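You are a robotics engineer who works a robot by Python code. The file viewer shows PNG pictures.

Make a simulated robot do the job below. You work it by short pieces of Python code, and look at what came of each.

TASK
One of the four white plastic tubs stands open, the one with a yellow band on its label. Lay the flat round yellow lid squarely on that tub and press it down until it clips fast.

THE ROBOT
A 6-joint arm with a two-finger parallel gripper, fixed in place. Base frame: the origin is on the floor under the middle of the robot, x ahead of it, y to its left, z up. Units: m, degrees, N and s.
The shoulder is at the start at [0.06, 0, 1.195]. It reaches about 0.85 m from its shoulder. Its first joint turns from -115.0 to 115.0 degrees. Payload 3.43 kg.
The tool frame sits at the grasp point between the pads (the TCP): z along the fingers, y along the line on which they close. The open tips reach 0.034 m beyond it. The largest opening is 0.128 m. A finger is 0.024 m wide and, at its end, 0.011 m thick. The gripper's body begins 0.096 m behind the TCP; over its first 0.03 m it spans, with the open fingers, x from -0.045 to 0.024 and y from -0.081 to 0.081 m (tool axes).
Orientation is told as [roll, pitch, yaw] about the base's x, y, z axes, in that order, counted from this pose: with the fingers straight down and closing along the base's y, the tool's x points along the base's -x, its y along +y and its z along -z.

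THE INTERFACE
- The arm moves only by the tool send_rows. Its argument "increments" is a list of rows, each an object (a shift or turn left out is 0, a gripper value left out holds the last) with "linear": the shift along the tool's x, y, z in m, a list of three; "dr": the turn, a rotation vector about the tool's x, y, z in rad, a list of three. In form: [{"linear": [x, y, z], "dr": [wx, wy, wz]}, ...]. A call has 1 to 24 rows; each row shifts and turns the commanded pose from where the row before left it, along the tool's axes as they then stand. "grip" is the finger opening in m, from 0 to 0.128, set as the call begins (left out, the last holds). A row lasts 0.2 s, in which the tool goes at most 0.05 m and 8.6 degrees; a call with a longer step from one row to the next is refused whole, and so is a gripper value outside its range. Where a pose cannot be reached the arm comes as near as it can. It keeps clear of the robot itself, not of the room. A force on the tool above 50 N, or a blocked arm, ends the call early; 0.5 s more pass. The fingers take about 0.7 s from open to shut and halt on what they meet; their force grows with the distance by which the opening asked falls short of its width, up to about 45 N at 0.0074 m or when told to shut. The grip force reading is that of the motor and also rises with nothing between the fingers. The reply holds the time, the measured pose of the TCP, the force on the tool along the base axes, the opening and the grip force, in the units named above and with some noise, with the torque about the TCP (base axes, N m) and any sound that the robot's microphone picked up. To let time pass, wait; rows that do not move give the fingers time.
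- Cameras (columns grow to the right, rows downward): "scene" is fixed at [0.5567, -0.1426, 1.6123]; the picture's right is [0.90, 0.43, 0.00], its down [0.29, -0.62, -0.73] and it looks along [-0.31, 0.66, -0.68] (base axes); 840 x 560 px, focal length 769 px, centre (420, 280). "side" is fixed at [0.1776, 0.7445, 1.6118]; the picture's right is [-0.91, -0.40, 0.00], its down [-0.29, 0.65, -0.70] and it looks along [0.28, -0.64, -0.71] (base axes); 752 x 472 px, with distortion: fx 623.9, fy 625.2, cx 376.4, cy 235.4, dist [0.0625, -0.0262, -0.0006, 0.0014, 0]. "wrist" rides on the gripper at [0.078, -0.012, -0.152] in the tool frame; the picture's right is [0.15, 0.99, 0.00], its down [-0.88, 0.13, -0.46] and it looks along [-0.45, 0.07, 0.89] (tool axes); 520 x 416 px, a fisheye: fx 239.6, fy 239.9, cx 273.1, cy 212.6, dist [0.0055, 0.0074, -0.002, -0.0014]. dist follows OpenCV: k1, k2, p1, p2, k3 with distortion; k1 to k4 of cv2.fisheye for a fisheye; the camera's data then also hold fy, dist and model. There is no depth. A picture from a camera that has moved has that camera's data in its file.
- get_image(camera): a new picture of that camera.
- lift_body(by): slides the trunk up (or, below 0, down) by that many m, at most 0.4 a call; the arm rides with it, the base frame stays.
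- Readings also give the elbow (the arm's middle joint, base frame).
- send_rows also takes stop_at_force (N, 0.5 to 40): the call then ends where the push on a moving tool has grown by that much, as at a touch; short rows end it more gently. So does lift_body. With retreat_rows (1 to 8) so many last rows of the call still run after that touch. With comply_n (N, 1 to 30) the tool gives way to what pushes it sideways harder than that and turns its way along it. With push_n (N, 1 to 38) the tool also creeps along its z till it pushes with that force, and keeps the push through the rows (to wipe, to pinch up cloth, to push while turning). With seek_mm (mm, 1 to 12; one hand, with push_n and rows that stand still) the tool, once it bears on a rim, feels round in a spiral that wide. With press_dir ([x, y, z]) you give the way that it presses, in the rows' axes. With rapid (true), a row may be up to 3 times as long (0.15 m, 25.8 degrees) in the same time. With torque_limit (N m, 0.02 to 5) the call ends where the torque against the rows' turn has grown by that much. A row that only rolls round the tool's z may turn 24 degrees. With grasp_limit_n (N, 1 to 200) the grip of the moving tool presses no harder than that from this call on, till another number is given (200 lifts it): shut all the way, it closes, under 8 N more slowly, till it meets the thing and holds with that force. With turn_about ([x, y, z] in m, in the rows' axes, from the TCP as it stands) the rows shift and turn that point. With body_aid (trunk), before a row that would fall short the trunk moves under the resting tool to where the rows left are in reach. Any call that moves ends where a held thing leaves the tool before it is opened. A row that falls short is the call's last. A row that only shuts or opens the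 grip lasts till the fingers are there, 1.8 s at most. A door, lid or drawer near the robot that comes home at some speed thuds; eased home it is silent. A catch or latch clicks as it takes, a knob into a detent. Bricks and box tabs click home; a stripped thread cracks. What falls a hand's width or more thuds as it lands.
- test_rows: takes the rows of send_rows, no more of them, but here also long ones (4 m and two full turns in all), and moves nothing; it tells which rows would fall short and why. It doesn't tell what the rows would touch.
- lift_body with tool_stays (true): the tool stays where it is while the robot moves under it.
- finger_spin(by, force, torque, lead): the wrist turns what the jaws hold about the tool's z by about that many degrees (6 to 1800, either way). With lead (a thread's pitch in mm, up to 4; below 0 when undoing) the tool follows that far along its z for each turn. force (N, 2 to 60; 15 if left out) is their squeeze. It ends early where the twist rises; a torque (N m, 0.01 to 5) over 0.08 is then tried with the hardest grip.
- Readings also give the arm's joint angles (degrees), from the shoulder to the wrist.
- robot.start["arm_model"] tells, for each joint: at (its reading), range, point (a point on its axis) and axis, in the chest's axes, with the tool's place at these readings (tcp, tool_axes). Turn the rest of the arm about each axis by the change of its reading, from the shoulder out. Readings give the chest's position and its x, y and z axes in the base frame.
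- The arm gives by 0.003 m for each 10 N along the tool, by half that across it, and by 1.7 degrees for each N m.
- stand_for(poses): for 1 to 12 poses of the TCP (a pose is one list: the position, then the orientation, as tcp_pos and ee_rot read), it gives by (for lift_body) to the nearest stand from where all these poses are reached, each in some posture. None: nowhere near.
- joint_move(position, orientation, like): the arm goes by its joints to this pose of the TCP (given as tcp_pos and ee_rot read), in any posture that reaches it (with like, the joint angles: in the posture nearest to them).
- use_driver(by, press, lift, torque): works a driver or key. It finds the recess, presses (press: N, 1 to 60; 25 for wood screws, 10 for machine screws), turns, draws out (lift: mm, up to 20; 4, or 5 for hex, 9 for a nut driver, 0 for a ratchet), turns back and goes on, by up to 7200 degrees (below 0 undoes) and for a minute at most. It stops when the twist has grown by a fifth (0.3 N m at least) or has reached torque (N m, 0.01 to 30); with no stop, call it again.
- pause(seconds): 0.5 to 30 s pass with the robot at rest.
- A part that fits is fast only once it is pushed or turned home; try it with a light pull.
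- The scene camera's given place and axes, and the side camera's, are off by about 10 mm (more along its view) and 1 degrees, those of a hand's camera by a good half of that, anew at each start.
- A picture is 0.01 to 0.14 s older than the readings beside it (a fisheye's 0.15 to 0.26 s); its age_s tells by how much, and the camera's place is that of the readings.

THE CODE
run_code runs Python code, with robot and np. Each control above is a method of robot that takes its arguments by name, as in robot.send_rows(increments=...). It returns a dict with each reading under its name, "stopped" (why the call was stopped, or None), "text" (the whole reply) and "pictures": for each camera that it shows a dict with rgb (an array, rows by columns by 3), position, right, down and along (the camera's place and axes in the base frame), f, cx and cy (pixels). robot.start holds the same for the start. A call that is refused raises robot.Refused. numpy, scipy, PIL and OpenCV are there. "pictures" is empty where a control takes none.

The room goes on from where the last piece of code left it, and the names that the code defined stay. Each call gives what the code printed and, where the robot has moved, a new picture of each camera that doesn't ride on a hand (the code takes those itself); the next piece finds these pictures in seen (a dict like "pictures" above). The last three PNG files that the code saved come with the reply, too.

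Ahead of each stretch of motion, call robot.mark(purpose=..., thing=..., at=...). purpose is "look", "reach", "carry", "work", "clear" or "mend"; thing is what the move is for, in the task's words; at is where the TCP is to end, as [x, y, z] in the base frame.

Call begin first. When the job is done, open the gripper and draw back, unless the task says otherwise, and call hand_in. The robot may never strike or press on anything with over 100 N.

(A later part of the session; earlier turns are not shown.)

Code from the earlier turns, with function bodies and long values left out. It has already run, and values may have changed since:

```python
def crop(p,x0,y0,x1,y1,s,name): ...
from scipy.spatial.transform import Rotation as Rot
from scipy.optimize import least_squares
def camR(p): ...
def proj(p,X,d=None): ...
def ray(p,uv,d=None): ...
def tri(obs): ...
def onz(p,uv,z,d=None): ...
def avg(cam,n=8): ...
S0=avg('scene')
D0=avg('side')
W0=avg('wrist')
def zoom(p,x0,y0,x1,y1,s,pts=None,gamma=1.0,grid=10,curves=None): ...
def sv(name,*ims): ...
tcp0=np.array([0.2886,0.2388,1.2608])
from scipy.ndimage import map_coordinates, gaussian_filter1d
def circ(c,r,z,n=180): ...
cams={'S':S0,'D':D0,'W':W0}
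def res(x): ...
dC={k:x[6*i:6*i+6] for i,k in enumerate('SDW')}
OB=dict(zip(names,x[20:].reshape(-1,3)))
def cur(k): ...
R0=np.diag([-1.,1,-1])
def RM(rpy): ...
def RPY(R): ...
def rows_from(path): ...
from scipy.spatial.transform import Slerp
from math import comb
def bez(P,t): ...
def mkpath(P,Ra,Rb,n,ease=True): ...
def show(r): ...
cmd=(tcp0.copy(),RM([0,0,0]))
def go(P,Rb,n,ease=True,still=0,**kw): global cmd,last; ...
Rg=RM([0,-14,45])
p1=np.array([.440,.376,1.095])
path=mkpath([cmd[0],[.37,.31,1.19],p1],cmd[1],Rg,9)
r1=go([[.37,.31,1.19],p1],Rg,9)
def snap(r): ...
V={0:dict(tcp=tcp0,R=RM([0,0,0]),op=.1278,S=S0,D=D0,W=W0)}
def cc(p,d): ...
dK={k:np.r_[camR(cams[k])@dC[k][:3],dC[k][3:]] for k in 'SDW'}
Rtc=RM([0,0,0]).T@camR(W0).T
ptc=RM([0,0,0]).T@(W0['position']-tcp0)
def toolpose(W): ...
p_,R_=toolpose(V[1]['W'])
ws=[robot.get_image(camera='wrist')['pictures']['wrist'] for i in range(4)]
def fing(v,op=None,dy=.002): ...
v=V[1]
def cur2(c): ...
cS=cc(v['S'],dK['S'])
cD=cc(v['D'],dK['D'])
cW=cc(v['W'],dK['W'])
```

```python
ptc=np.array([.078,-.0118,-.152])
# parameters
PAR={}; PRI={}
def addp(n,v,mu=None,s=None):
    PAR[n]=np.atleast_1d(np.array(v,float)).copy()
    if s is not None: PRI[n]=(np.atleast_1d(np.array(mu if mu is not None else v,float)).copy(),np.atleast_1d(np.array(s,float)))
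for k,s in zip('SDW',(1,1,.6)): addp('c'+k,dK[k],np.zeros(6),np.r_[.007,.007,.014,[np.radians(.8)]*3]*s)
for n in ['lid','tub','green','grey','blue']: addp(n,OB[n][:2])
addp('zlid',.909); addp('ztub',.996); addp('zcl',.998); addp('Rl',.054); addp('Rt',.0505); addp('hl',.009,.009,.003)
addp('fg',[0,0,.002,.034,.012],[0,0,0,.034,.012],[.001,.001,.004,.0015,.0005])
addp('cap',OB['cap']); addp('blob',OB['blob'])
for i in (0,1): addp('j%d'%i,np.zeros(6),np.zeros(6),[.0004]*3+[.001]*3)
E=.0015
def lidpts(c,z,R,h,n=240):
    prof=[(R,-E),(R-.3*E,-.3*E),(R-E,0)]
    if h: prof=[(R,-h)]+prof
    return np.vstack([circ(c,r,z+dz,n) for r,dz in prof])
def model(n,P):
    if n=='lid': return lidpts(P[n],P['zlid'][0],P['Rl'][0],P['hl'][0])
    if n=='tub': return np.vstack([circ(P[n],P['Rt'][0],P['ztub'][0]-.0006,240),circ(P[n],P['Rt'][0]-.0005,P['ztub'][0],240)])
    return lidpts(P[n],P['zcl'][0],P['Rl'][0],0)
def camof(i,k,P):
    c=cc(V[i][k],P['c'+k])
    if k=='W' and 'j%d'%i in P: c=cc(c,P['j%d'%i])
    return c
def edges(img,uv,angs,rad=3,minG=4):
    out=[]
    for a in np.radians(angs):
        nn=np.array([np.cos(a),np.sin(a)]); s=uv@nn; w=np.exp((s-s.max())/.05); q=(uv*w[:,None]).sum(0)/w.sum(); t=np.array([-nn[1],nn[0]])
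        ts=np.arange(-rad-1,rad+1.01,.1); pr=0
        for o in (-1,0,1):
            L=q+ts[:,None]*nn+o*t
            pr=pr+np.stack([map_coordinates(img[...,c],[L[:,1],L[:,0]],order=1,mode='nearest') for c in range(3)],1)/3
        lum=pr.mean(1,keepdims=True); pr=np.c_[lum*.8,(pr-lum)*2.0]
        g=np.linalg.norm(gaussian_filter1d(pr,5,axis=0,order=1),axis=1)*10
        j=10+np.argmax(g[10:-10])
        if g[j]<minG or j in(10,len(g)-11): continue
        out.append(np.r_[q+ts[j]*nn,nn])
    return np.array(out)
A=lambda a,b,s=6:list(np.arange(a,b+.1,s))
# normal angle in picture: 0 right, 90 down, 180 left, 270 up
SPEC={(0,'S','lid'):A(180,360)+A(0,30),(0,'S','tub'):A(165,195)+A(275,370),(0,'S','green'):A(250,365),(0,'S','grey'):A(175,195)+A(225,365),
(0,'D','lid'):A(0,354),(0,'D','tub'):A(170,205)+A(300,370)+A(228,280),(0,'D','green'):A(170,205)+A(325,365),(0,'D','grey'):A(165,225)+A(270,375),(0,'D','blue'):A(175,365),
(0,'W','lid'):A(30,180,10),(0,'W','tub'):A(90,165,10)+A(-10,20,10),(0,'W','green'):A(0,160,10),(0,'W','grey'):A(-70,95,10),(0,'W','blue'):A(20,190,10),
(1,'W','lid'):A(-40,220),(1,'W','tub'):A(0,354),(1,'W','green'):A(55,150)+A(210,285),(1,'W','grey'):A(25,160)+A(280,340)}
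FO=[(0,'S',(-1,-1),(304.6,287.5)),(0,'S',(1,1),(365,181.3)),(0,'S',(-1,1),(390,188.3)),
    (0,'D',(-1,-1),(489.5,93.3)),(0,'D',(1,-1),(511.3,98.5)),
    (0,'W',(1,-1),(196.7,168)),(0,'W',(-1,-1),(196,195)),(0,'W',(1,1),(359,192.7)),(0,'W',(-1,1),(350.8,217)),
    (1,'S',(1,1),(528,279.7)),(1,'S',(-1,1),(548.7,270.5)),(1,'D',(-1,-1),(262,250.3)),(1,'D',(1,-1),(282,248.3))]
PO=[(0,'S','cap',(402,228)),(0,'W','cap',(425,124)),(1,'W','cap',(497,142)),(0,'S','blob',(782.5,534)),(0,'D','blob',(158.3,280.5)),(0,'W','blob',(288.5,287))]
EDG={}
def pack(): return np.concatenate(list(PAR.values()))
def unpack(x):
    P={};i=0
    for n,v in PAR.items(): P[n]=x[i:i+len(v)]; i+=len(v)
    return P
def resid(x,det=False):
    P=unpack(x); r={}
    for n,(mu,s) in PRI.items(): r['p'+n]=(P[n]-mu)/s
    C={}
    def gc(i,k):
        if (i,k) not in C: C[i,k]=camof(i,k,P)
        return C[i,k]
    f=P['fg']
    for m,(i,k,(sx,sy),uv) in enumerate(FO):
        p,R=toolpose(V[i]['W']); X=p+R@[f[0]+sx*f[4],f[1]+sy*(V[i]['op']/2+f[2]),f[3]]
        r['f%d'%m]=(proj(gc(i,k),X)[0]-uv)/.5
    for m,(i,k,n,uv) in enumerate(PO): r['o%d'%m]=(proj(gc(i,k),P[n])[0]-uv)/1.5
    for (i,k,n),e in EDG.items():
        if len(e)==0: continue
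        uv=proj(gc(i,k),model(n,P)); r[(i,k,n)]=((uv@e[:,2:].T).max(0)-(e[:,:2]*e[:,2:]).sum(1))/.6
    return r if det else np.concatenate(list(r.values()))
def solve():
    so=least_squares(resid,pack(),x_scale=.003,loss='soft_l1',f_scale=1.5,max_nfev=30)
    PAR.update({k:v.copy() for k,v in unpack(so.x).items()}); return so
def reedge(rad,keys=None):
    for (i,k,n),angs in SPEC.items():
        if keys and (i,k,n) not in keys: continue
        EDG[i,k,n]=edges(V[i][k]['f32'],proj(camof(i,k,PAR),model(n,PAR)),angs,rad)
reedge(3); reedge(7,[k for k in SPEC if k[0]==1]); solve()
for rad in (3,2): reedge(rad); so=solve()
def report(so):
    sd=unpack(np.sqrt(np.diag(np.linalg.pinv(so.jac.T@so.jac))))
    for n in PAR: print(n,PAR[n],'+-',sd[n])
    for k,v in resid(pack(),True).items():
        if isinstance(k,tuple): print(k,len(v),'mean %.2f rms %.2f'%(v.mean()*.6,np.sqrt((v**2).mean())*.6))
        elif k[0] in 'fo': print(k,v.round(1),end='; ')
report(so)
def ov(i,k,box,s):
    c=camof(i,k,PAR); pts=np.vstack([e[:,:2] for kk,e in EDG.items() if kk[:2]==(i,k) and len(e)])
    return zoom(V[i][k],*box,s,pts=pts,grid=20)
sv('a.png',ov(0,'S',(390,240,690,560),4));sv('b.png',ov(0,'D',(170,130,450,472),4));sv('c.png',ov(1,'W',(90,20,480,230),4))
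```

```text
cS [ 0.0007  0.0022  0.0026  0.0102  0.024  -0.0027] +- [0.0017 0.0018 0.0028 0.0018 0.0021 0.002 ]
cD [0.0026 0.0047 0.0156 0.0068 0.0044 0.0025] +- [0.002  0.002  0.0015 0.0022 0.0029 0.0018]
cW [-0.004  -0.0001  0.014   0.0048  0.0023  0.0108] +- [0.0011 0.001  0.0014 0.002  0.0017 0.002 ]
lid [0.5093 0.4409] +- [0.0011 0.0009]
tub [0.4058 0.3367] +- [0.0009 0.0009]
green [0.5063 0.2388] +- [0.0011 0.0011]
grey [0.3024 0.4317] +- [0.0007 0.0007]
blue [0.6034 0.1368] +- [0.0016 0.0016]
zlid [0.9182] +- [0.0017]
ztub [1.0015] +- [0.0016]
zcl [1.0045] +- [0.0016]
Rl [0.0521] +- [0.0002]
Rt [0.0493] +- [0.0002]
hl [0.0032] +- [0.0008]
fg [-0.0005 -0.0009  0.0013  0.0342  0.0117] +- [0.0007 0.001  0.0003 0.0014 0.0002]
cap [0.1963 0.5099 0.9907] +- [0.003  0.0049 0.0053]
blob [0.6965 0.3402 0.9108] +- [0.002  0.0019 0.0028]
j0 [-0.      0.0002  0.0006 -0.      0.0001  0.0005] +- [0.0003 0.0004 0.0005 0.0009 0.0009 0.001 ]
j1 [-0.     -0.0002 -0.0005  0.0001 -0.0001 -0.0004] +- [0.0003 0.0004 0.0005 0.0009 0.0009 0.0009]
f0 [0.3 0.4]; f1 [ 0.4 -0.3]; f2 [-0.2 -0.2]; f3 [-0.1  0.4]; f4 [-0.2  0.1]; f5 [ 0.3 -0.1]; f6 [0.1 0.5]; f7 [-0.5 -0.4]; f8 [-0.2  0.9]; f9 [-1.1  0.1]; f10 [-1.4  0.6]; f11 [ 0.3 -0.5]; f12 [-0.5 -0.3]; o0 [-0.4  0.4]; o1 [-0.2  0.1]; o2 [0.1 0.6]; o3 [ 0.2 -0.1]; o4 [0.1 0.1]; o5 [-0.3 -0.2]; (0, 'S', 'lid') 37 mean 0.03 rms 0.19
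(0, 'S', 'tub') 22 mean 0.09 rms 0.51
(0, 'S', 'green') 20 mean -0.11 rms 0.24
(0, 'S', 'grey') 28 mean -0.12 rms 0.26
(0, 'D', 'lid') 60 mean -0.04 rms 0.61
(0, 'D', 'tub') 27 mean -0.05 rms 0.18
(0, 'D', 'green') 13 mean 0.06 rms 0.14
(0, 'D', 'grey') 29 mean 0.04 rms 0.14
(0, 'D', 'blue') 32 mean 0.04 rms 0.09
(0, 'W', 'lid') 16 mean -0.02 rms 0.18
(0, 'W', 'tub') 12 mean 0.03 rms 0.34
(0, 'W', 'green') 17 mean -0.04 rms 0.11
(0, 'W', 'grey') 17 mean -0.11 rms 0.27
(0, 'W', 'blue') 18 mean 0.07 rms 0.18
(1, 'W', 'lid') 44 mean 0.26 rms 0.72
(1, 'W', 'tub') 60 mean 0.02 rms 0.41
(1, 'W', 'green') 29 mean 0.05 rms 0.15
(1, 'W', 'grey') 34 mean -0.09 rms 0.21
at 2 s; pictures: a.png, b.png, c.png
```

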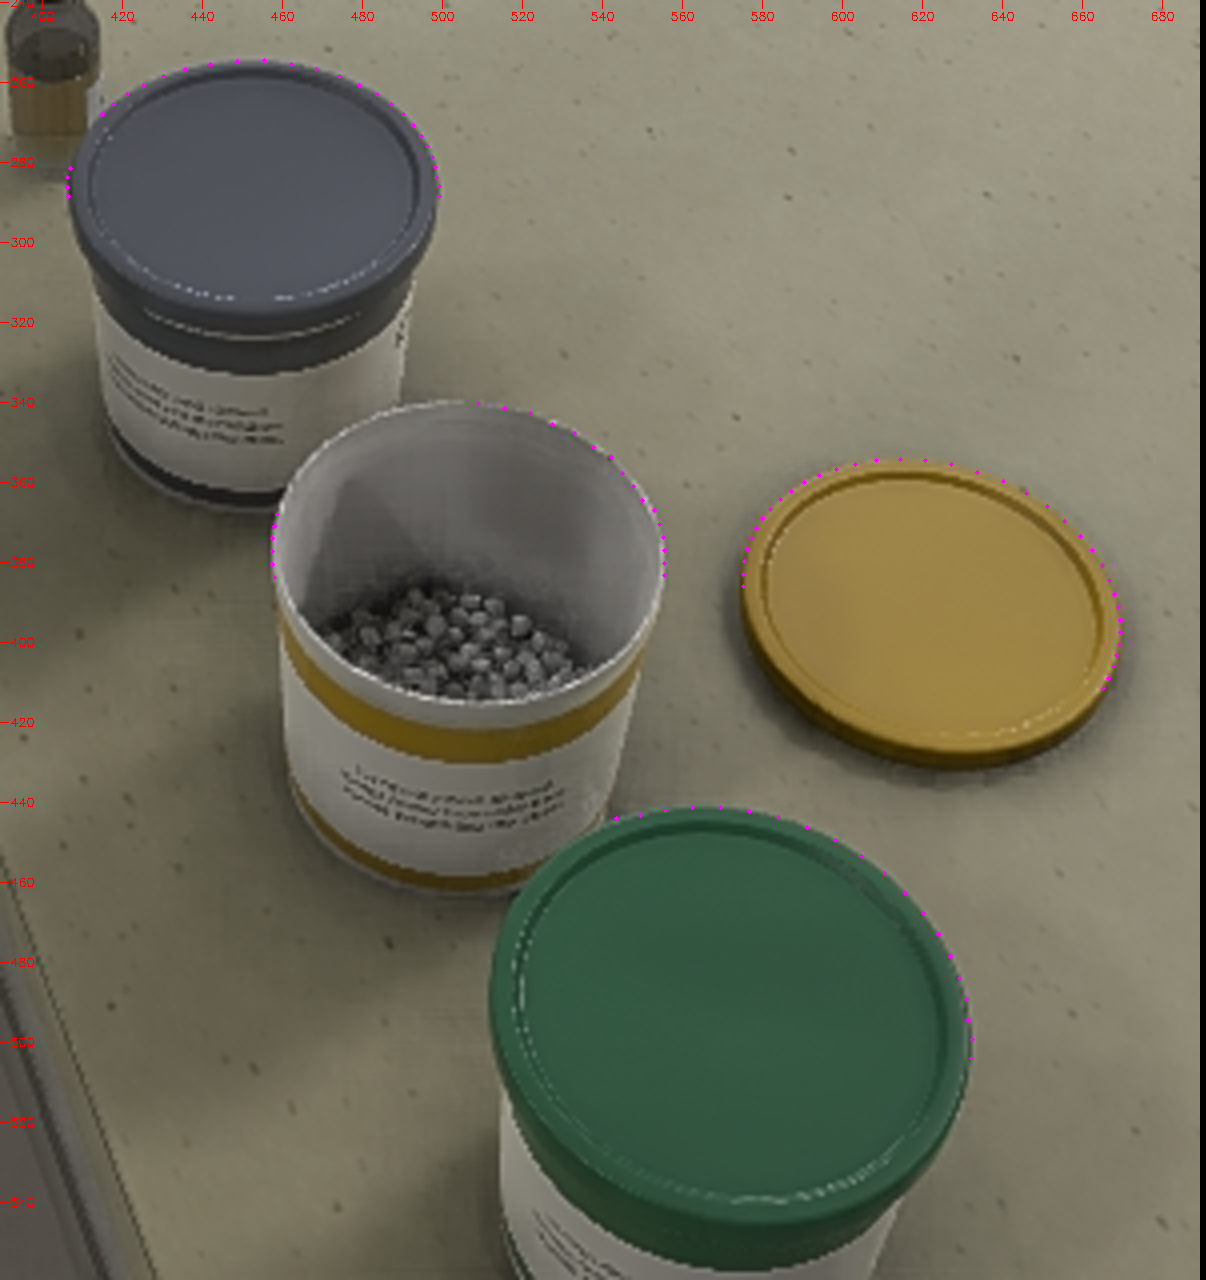

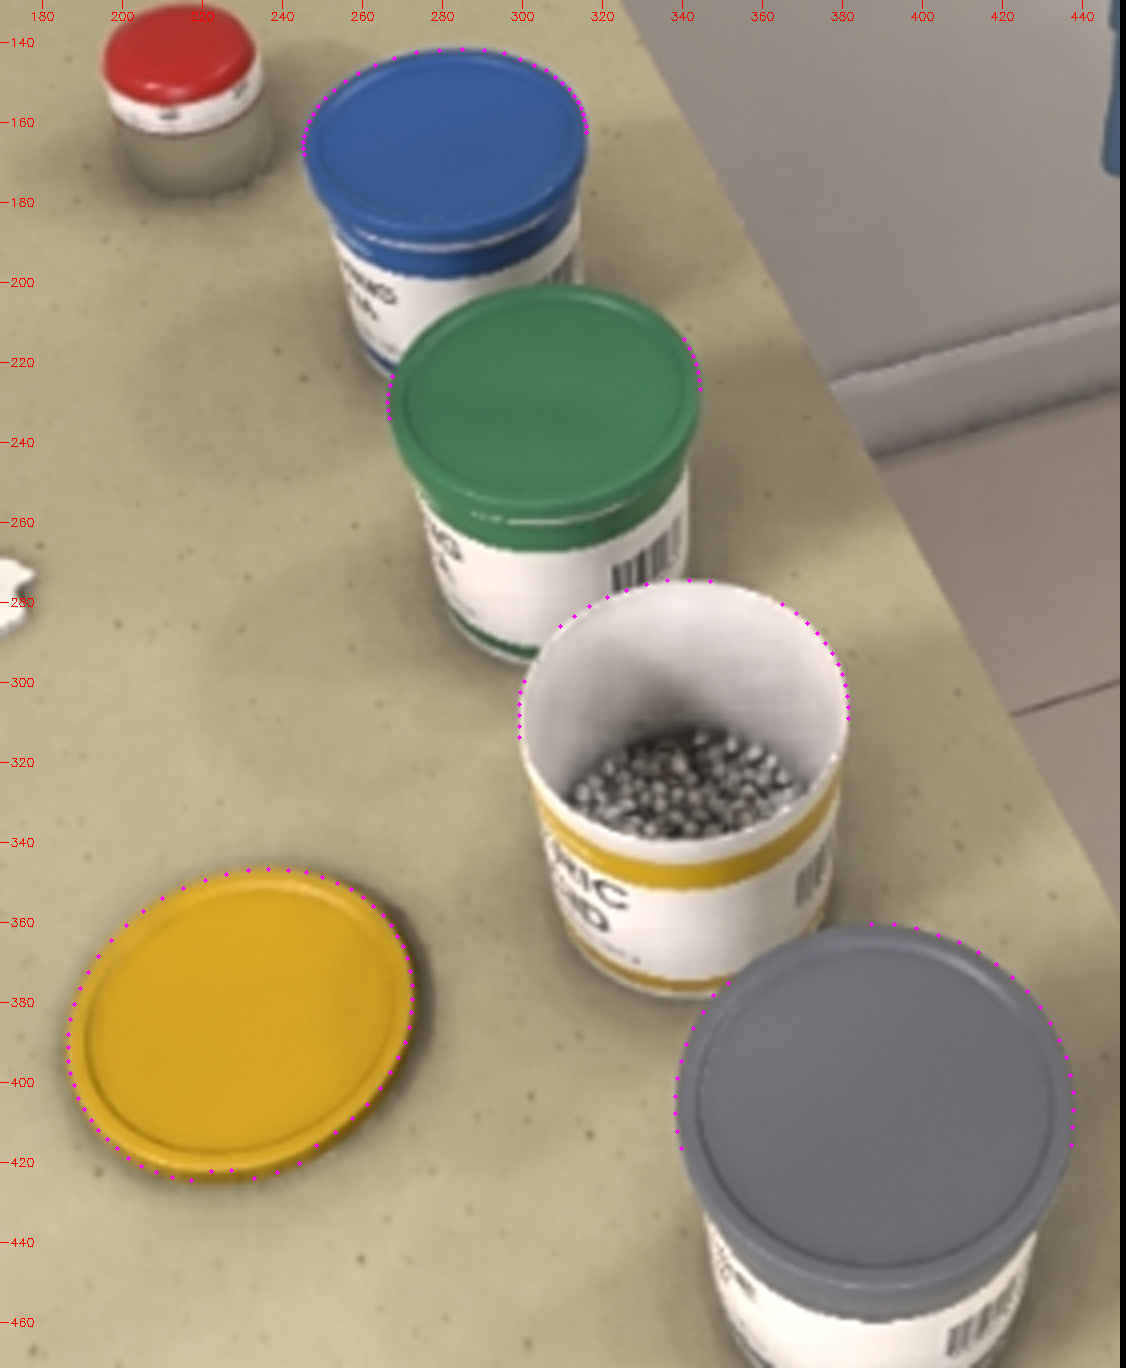

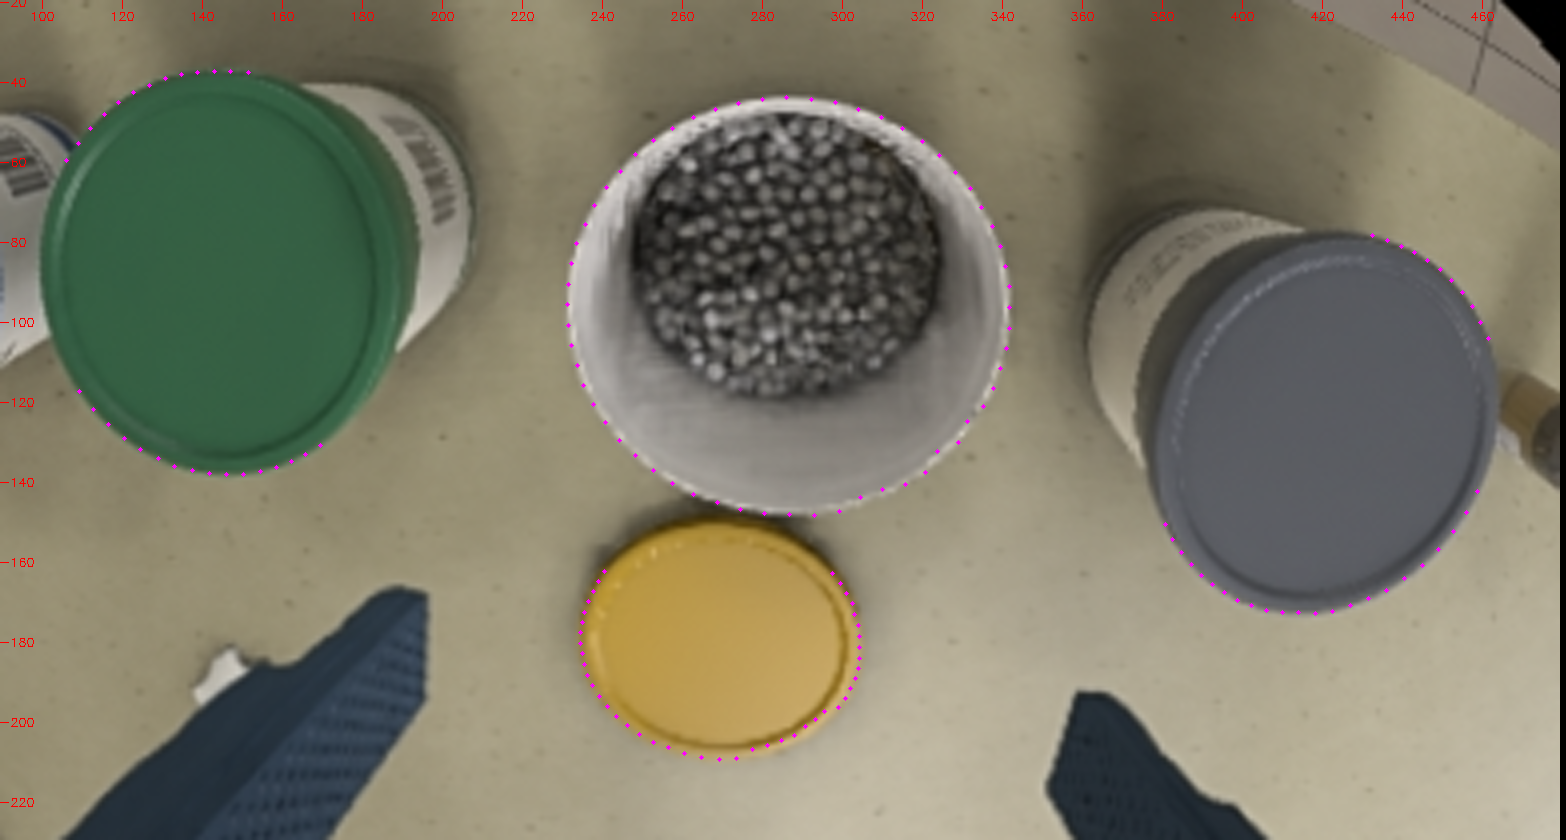

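```python
def yedges(img,uv,angs,rad=3):
    ch=(img[...,0]-img[...,2])/(img.sum(2)+15)
    out=[]
    for a in np.radians(angs):
        nn=np.array([np.cos(a),np.sin(a)]); s=uv@nn; w=np.exp((s-s.max())/.05); q=(uv*w[:,None]).sum(0)/w.sum(); t=np.array([-nn[1],nn[0]])
        ts=np.arange(-rad-1,rad+1.01,.1); pr=0
        for o in (-1,0,1):
            L=q+ts[:,None]*nn+o*t; pr=pr+map_coordinates(ch,[L[:,1],L[:,0]],order=1,mode='nearest')/3
        g=-gaussian_filter1d(pr,5,order=1)*10; j=10+np.argmax(g[10:-10])
        if g[j]<.015 or j in(10,len(g)-11): continue
        out.append(np.r_[q+ts[j]*nn,nn])
    return np.array(out)
SPEC[0,'S','lid']=A(0,354); SPEC[1,'W','lid']=A(0,354)
def reedge(rad,keys=None):
    for (i,k,n),angs in SPEC.items():
        if keys and (i,k,n) not in keys: continue
        fn=yedges if n.startswith('lid') else edges
        EDG[i,k,n]=fn(V[i][k]['f32'],proj(camof(i,k,PAR),model(n,PAR)),angs,rad)
PAR['hl'][0]=.007
for rad in (3,2): reedge(rad); so=solve()
report(so)
sv('a.png',ov(0,'S',(565,345,685,445),8));sv('b.png',ov(0,'D',(175,335,285,435),8));sv('c.png',ov(1,'W',(220,135,320,225),8))
```

```text
cS [ 0.0024  0.0022  0.0015  0.01    0.0264 -0.0032] +- [0.0017 0.0018 0.0027 0.0018 0.0021 0.002 ]
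cD [0.0039 0.0049 0.0154 0.0062 0.0059 0.0022] +- [0.002  0.002  0.0015 0.0022 0.0029 0.0018]
cW [-0.004  -0.0005  0.0132  0.006   0.0024  0.0112] +- [0.0011 0.001  0.0015 0.002  0.0017 0.002 ]
lid [0.5091 0.4401] +- [0.0011 0.0009]
tub [0.4056 0.3365] +- [0.0009 0.0009]
green [0.5063 0.2384] +- [0.0011 0.0011]
grey [0.302  0.4316] +- [0.0007 0.0007]
blue [0.6038 0.1365] +- [0.0016 0.0016]
zlid [0.9179] +- [0.0017]
ztub [1.0015] +- [0.0016]
zcl [1.0043] +- [0.0016]
Rl [0.0524] +- [0.0002]
Rt [0.0494] +- [0.0002]
hl [0.0071] +- [0.0004]
fg [-0.0003 -0.0009  0.0015  0.0341  0.0117] +- [0.0007 0.001  0.0003 0.0014 0.0002]
cap [0.1958 0.5096 0.991 ] +- [0.003  0.0049 0.0053]
blob [0.6965 0.34   0.911 ] +- [0.002  0.0019 0.0028]
j0 [-0.      0.0002  0.0006 -0.0005  0.0003  0.0006] +- [0.0003 0.0004 0.0006 0.001  0.0009 0.001 ]
j1 [-0.     -0.0002 -0.0006  0.0006 -0.0003 -0.0004] +- [0.0003 0.0004 0.0005 0.001  0.0009 0.0009]
f0 [-0.5  0.6]; f1 [ 0.1 -0.3]; f2 [-0.4 -0.1]; f3 [-0.6  0.4]; f4 [-0.4  0.2]; f5 [0.5 0. ]; f6 [0.3 0.8]; f7 [-0.4 -0.2]; f8 [-0.2  1.3]; f9 [-1.3  0. ]; f10 [-1.4  0.4]; f11 [ 0.1 -0.5]; f12 [-0.4 -0.3]; o0 [-0.3  0.4]; o1 [-0.2  0. ]; o2 [0.2 0.6]; o3 [ 0.3 -0.2]; o4 [0.3 0.1]; o5 [-0.4 -0.3]; (0, 'S', 'lid') 53 mean -0.08 rms 0.37
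(0, 'S', 'tub') 22 mean 0.14 rms 0.52
(0, 'S', 'green') 20 mean -0.06 rms 0.22
(0, 'S', 'grey') 28 mean -0.05 rms 0.17
(0, 'D', 'lid') 60 mean -0.18 rms 0.38
(0, 'D', 'tub') 27 mean -0.02 rms 0.21
(0, 'D', 'green') 13 mean 0.19 rms 0.22
(0, 'D', 'grey') 29 mean 0.13 rms 0.24
(0, 'D', 'blue') 32 mean 0.06 rms 0.11
(0, 'W', 'lid') 16 mean -0.00 rms 0.25
(0, 'W', 'tub') 12 mean 0.02 rms 0.36
(0, 'W', 'green') 17 mean -0.06 rms 0.11
(0, 'W', 'grey') 17 mean -0.11 rms 0.26
(0, 'W', 'blue') 18 mean 0.07 rms 0.17
(1, 'W', 'lid') 56 mean 0.40 rms 0.78
(1, 'W', 'tub') 60 mean -0.00 rms 0.41
(1, 'W', 'green') 29 mean 0.07 rms 0.18
(1, 'W', 'grey') 34 mean -0.07 rms 0.16
at 2 s; pictures: a.png, b.png, c.png
```

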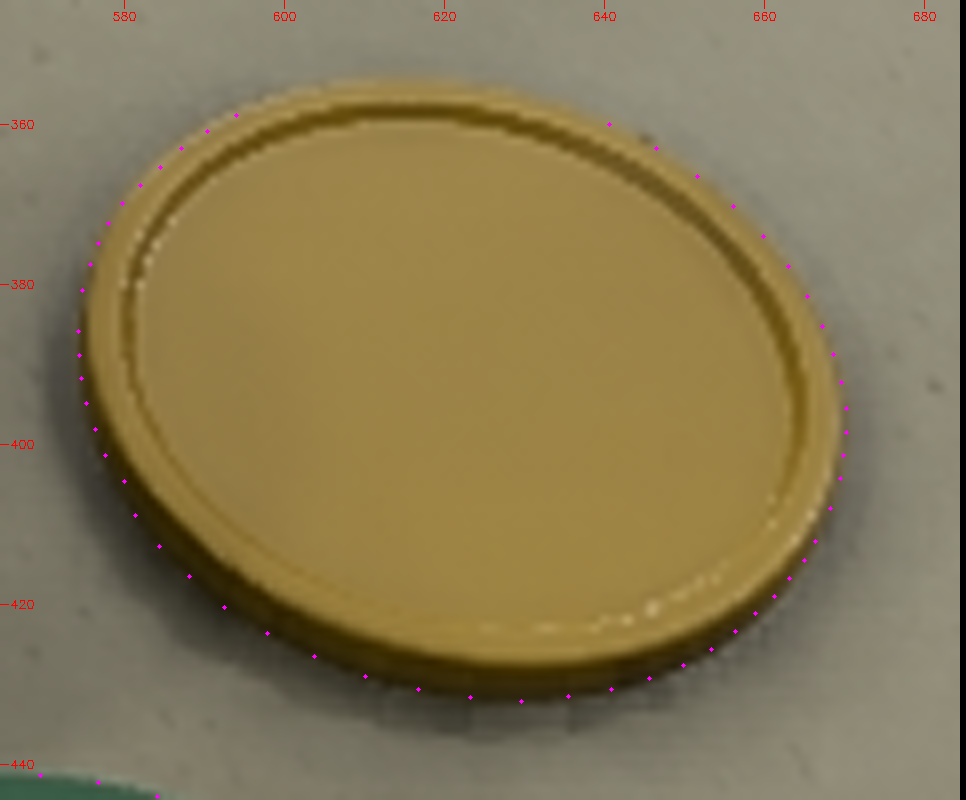

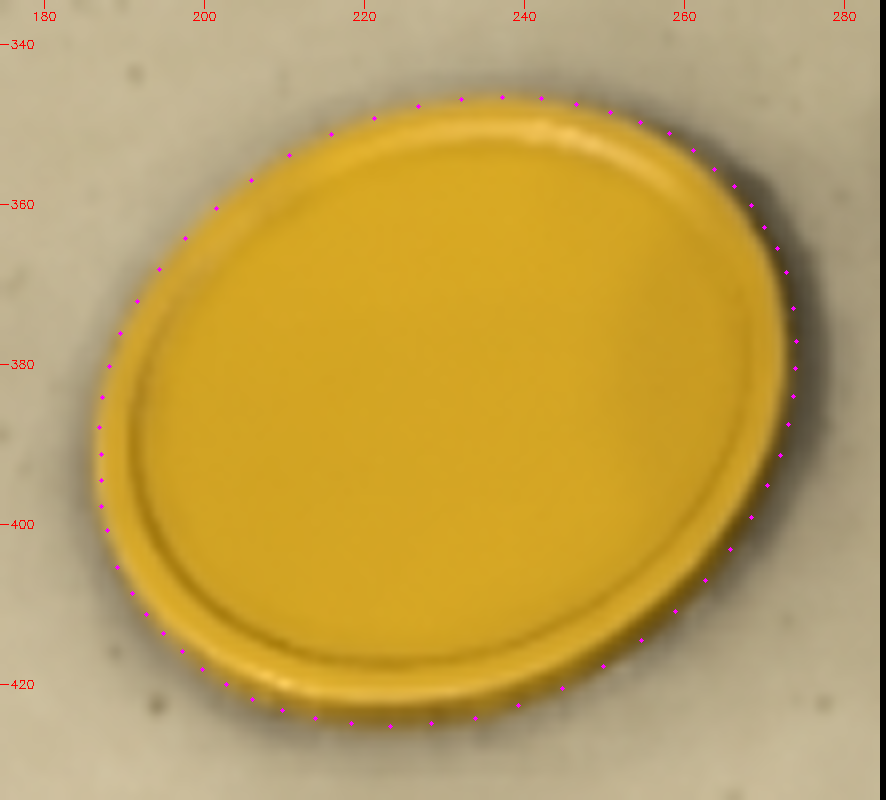

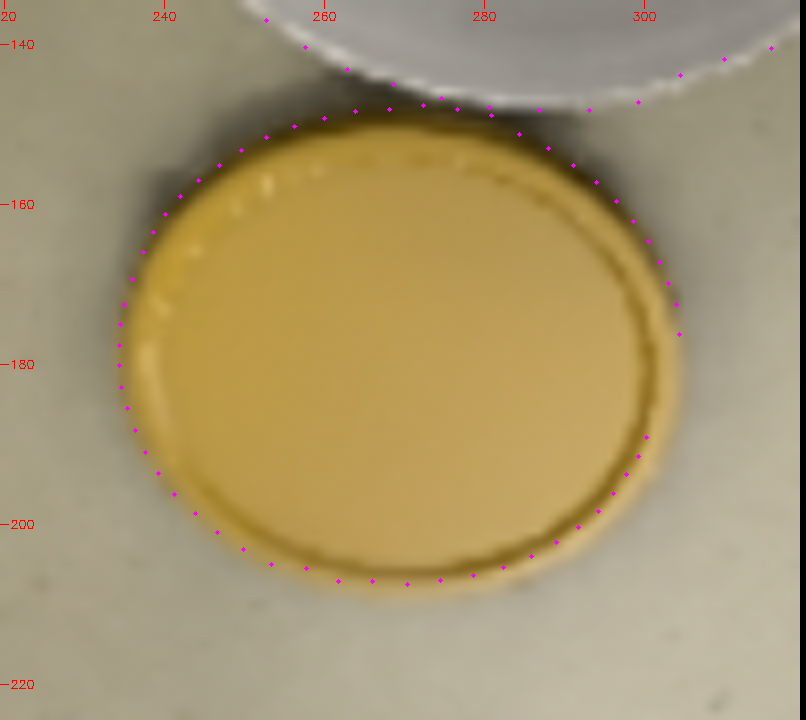

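```python
Rg=RM([0,-12,45])
G=np.array([.005,0,.034])
def grasp_tcp(xy,ztab,gap=0): 
    return np.r_[xy,ztab+gap+.007*np.sin(np.radians(12))]-Rg@G
pg=grasp_tcp(PAR['lid'],.911); print(pg)
p2=pg+[0,0,.025]
P=[[.495,.427,1.04],p2]
print(robot.test_rows(increments=rows_from(mkpath([cmd[0]]+P,cmd[1],Rg,7)+[(pg,Rg)]))['text'])
robot.mark(purpose='reach',thing='the flat round yellow lid',at=[float(a) for a in pg])
r2=go(P,Rg,7,grip=.122)
V[2]=snap(r2); print(cmd[0]); p_,R_=toolpose(V[2]['W']); print(p_,RPY(R_))
v=V[2]
cW=camof(2,'W',PAR); cS=camof(2,'S',PAR); cD=camof(2,'D',PAR)
def cur3(c): return [proj(c,circ(PAR['lid'],PAR['Rl'][0],PAR['zlid'][0]-.001)),proj(c,circ(PAR['tub'],PAR['Rt'][0],PAR['ztub'][0]))]
sv('a.png',zoom(v['S'],550,300,700,450,7,proj(cS,fing(v)),.7,curves=cur3(cS)))
sv('b.png',zoom(v['D'],165,290,315,440,7,proj(cD,fing(v)),.7,curves=cur3(cD)))
sv('c.png',zoom(v['W'],130,0,430,280,4,proj(cW,fing(v)),curves=cur3(cW),grid=20))
```

```text
[0.5075 0.4385 0.9468]
every row is in reach
{'stopped': None, 'clock': 4.2, 'tcp_pos': [0.5088, 0.4397, 0.9711], 'ee_rot': [0.1, -12.0, 45.0], 'contact_force': [-0.3, -0.2, -0.6], 'wrist_torque': [-0.02, 0.01, -0.02], 'opening': 0.122, 'grasp_force': 0.0}
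['joint angles: [-44.4, 63.3, 0.0, 48.5, 0.2, 56.2, -0.7]', 'elbow: [0.2609, 0.1992, 1.2946]', "joints allow a turn about the tool's z of: [170.0, -170.0]", 'trunk travel left (down, up): [-0.875, 0.115]', 'chest position: [0.0011, -0.0001, 1.1952]']
[0.5075 0.4385 0.9718]
[0.5093 0.4392 0.9706] [ -0.0893 -11.9296  44.9411]
at 4 s; pictures: scene, side, a.png, b.png, c.png
```

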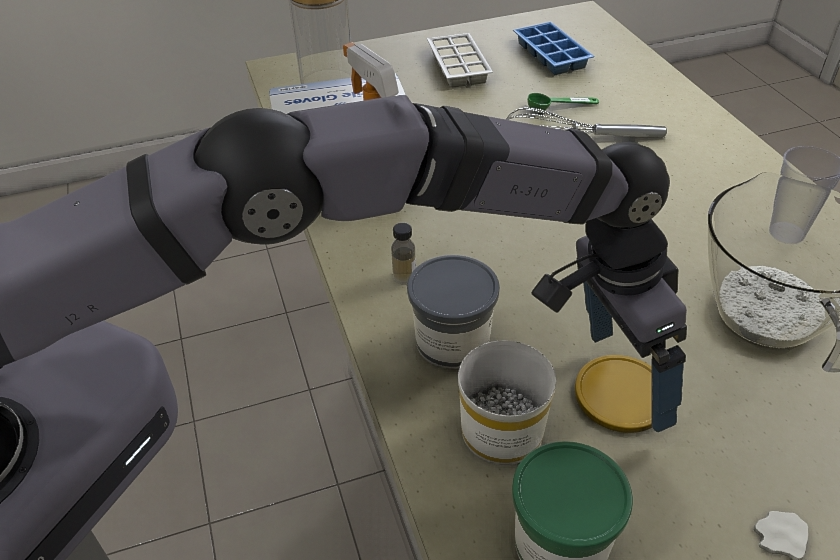

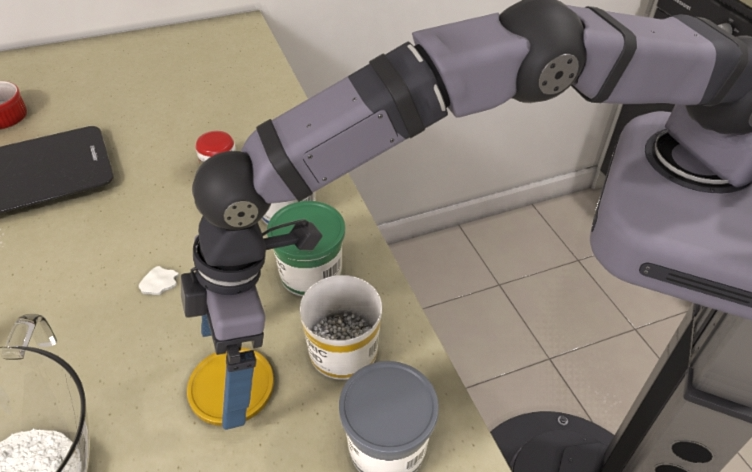

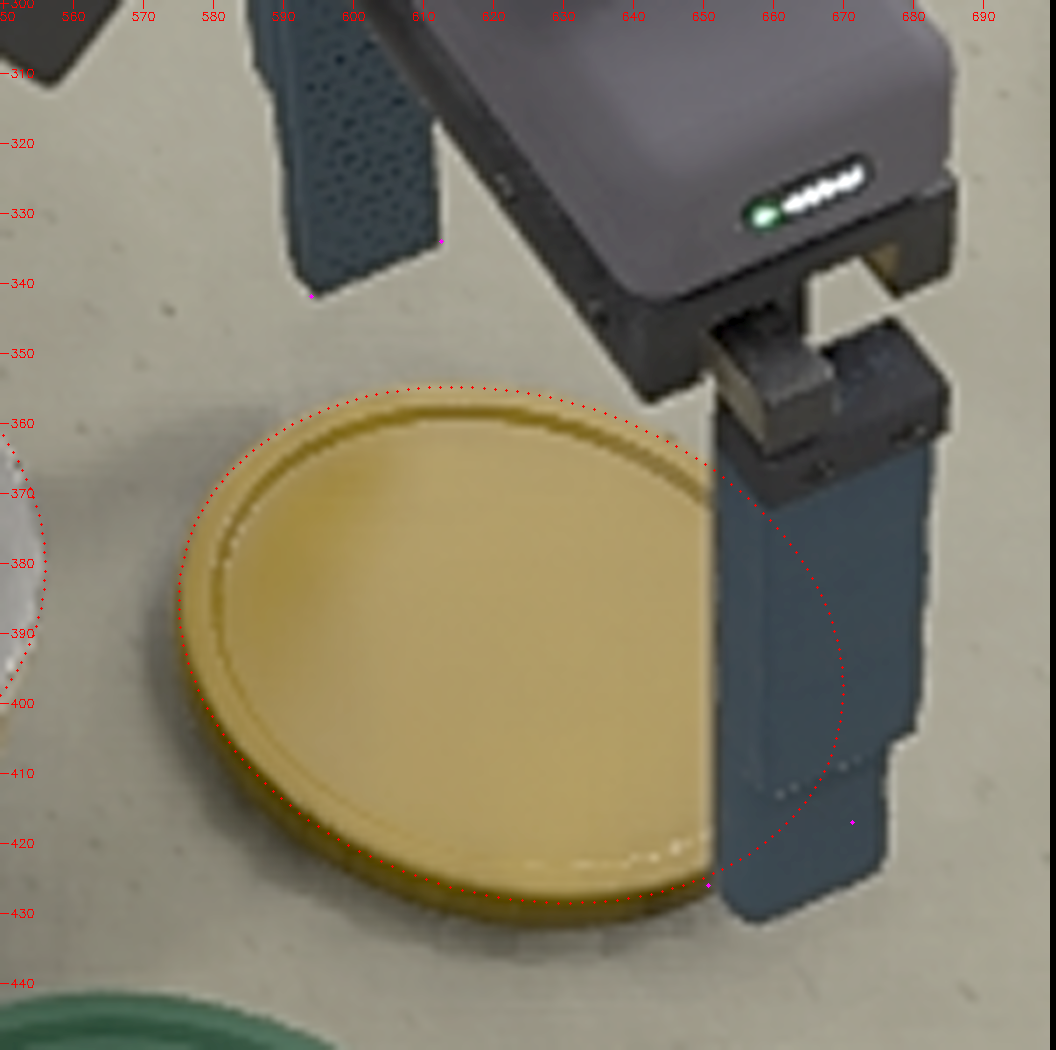

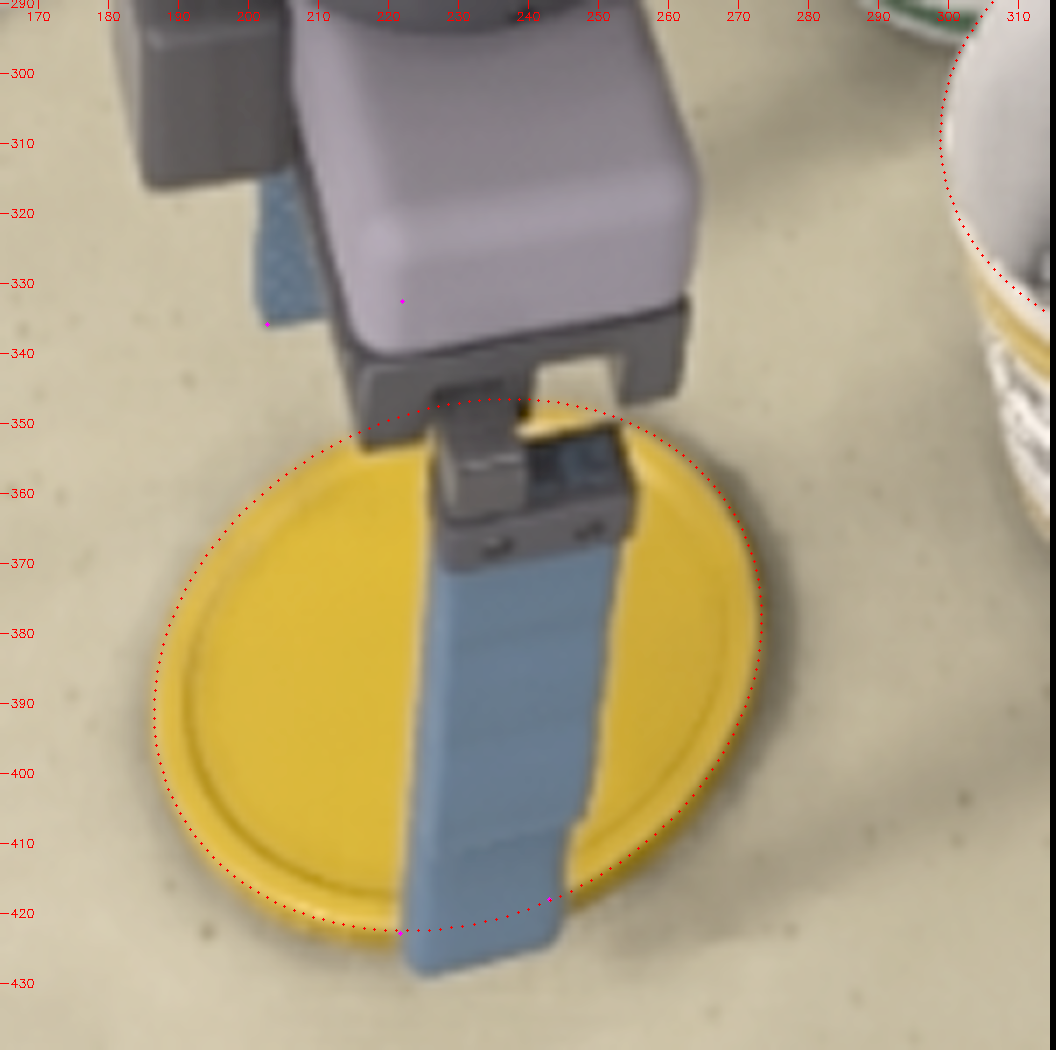

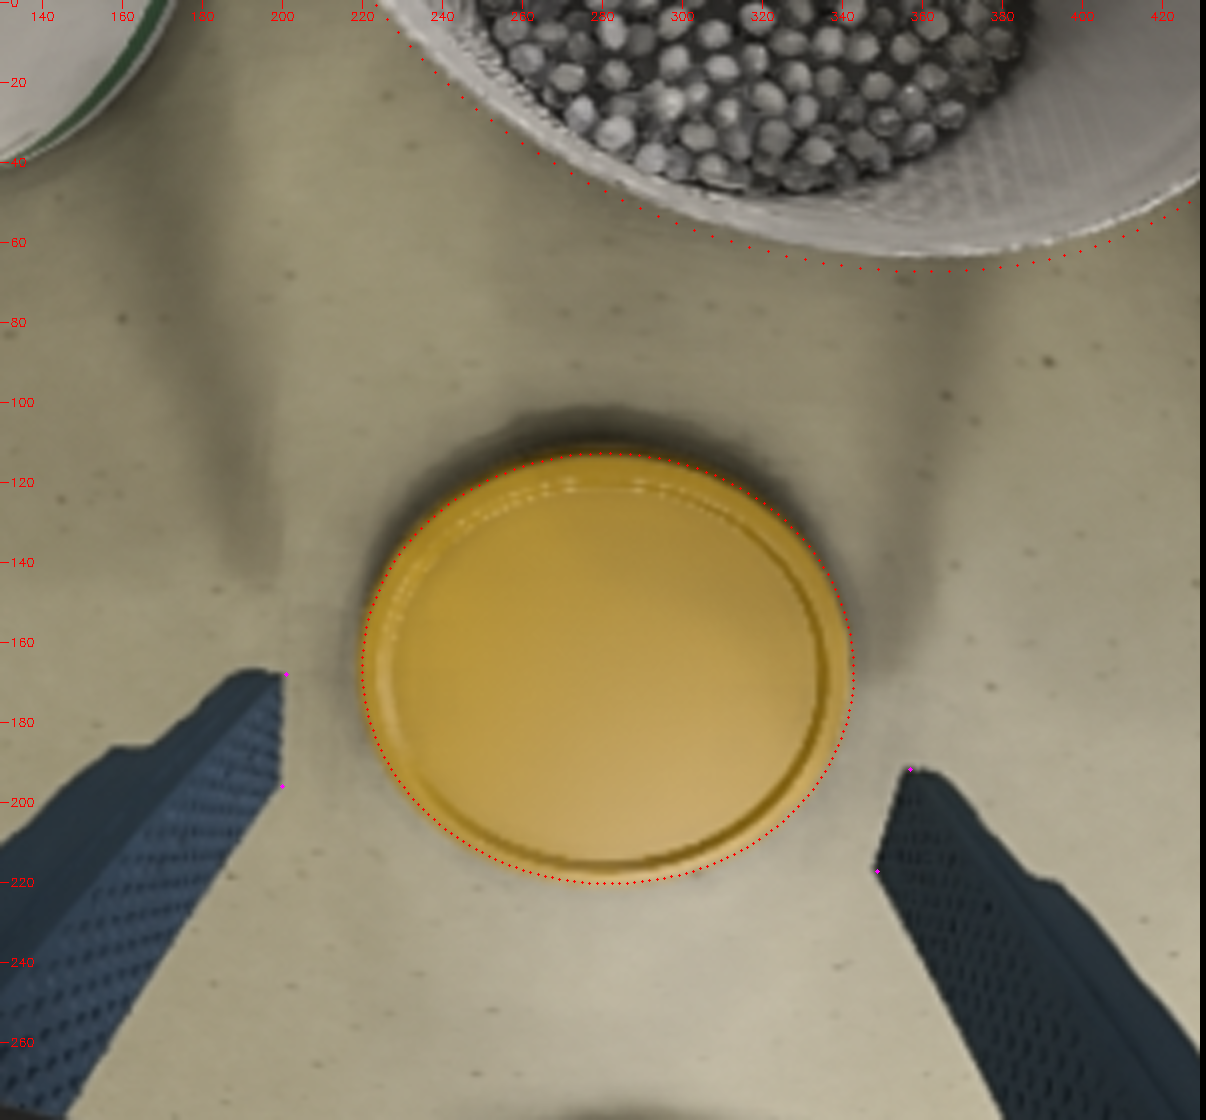

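```python
addp('j2',np.zeros(6),np.zeros(6),[.0004]*3+[.001]*3)
SPEC[2,'W','lid']=A(0,354); SPEC[2,'W','tub']=A(60,130,3)
FO+=[(2,'S',(1,1),(594.6,342.2)),(2,'S',(-1,1),(612.6,334.3)),(2,'D',(-1,-1),(202.5,336.2))]
def reedge(rad,keys=None):
    for (i,k,n),angs in SPEC.items():
        if keys and (i,k,n) not in keys: continue
        uv=proj(camof(i,k,PAR),model(n,PAR)); img=V[i][k]['f32']
        if n.startswith('lid'):
            e=yedges(img,uv,angs,min(rad,1.5) if rad<4 else rad)
            # low contrast far side: use blue channel step
        else: e=edges(img,uv,angs,rad)
        EDG[i,k,n]=e
def bedges(img,uv,angs,rad=2):
    # blue channel rises outward from yellow
    out=[]
    for a in np.radians(angs):
        nn=np.array([np.cos(a),np.sin(a)]); s=uv@nn; w=np.exp((s-s.max())/.05); q=(uv*w[:,None]).sum(0)/w.sum(); t=np.array([-nn[1],nn[0]])
        ts=np.arange(-rad-1,rad+1.01,.1); pr=0; ch=img[...,2]-.8*img[...,0]
        for o in (-1,0,1):
            L=q+ts[:,None]*nn+o*t; pr=pr+map_coordinates(ch,[L[:,1],L[:,0]],order=1,mode='nearest')/3
        g=gaussian_filter1d(pr,5,order=1)*10; j=10+np.argmax(g[10:-10])
        if g[j]<4 or j in(10,len(g)-11): continue
        out.append(np.r_[q+ts[j]*nn,nn])
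    return np.array(out)
SPEC[1,'W','lid']=A(-10,190); SPEC[2,'W','lid']=A(-10,190)
def reedge(rad,keys=None):
    for (i,k,n),angs in SPEC.items():
        if keys and (i,k,n) not in keys: continue
        uv=proj(camof(i,k,PAR),model(n,PAR)); img=V[i][k]['f32']
        if n=='lid' and k=='W':
            e=bedges(img,uv,angs,rad)
            if i==2: e=np.vstack([e,yedges(img,uv,A(220,320),rad)])
        elif n=='lid' and k=='S': e=np.vstack([bedges(img,uv,A(195,360),rad),yedges(img,uv,A(40,160),rad)])
        elif n=='lid' and k=='D': e=np.vstack([bedges(img,uv,A(160,330),rad),yedges(img,uv,A(70,130),rad)])
        else: e=edges(img,uv,angs,rad)
        EDG[i,k,n]=e
reedge(2); reedge(6,[(2,'W','tub')]); solve()
for rad in (2,2): reedge(rad); so=solve()
report(so)
sv('c.png',ov(2,'W',(130,0,430,280),4))
```

```text
cS [-0.0005  0.001   0.0043  0.0114  0.0222 -0.0044] +- [0.0015 0.0015 0.002  0.0016 0.0017 0.0017]
cD [0.0009 0.004  0.0158 0.008  0.002  0.0012] +- [0.0018 0.0019 0.0012 0.002  0.0025 0.0013]
cW [-0.0034 -0.      0.0147  0.0033  0.003   0.0094] +- [0.0009 0.001  0.0013 0.0016 0.0015 0.0018]
lid [0.5093 0.4404] +- [0.0008 0.0008]
tub [0.4054 0.3367] +- [0.0007 0.0008]
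green [0.5056 0.2389] +- [0.0009 0.0009]
grey [0.3026 0.4318] +- [0.0006 0.0007]
blue [0.6024 0.1369] +- [0.0012 0.0013]
zlid [0.9181] +- [0.0015]
ztub [1.002] +- [0.0015]
zcl [1.0044] +- [0.0015]
Rl [0.0521] +- [0.0001]
Rt [0.049] +- [0.0001]
hl [0.0077] +- [0.0004]
fg [-0.0004 -0.0006  0.0011  0.034   0.0116] +- [0.0007 0.0008 0.0003 0.0014 0.0001]
cap [0.1967 0.5104 0.9903] +- [0.003  0.0049 0.0053]
blob [0.6959 0.3398 0.9109] +- [0.0016 0.0018 0.0027]
j0 [-0.      0.0003  0.0003  0.0004  0.0002  0.0006] +- [0.0003 0.0004 0.0004 0.0009 0.0009 0.001 ]
j1 [-0.0002 -0.0003 -0.0008  0.0003  0.0007 -0.0005] +- [0.0003 0.0003 0.0005 0.0009 0.0009 0.0009]
j2 [ 0.0002 -0.      0.0002 -0.0007 -0.001   0.    ] +- [0.0003 0.0003 0.0004 0.001  0.0011 0.001 ]
f0 [0.6 0.7]; f1 [ 0.1 -0.5]; f2 [-0.6 -0.4]; f3 [-0.3  0.3]; f4 [-0.5  0. ]; f5 [0.1 0. ]; f6 [-0.1  0.6]; f7 [-0.3 -0.7]; f8 [0.1 0.7]; f9 [-1.3 -0.3]; f10 [-1.8  0.1]; f11 [ 0.5 -0. ]; f12 [-0.4  0.1]; f13 [0.4 0.3]; f14 [0.5 0.7]; f15 [ 0.  -0.4]; o0 [-0.4  0.4]; o1 [-0.2  0.1]; o2 [0.1 0.6]; o3 [ 0.1 -0.1]; o4 [0.1 0.1]; o5 [-0.3 -0.1]; (0, 'S', 'lid') 49 mean -0.06 rms 0.34
(0, 'S', 'tub') 22 mean 0.01 rms 0.53
(0, 'S', 'green') 20 mean -0.12 rms 0.22
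(0, 'S', 'grey') 28 mean -0.08 rms 0.22
(0, 'D', 'lid') 40 mean 0.04 rms 0.10
(0, 'D', 'tub') 27 mean -0.08 rms 0.19
(0, 'D', 'green') 13 mean 0.06 rms 0.15
(0, 'D', 'grey') 29 mean 0.03 rms 0.14
(0, 'D', 'blue') 32 mean 0.03 rms 0.09
(0, 'W', 'lid') 16 mean 0.01 rms 0.22
(0, 'W', 'tub') 12 mean 0.00 rms 0.33
(0, 'W', 'green') 17 mean -0.01 rms 0.14
(0, 'W', 'grey') 17 mean -0.10 rms 0.29
(0, 'W', 'blue') 18 mean 0.10 rms 0.18
(1, 'W', 'lid') 34 mean 0.12 rms 0.50
(1, 'W', 'tub') 60 mean -0.02 rms 0.41
(1, 'W', 'green') 29 mean 0.10 rms 0.17
(1, 'W', 'grey') 34 mean -0.04 rms 0.15
(2, 'W', 'lid') 51 mean 0.03 rms 0.20
(2, 'W', 'tub') 24 mean 0.08 rms 0.32
at 4 s; pictures: c.png
```

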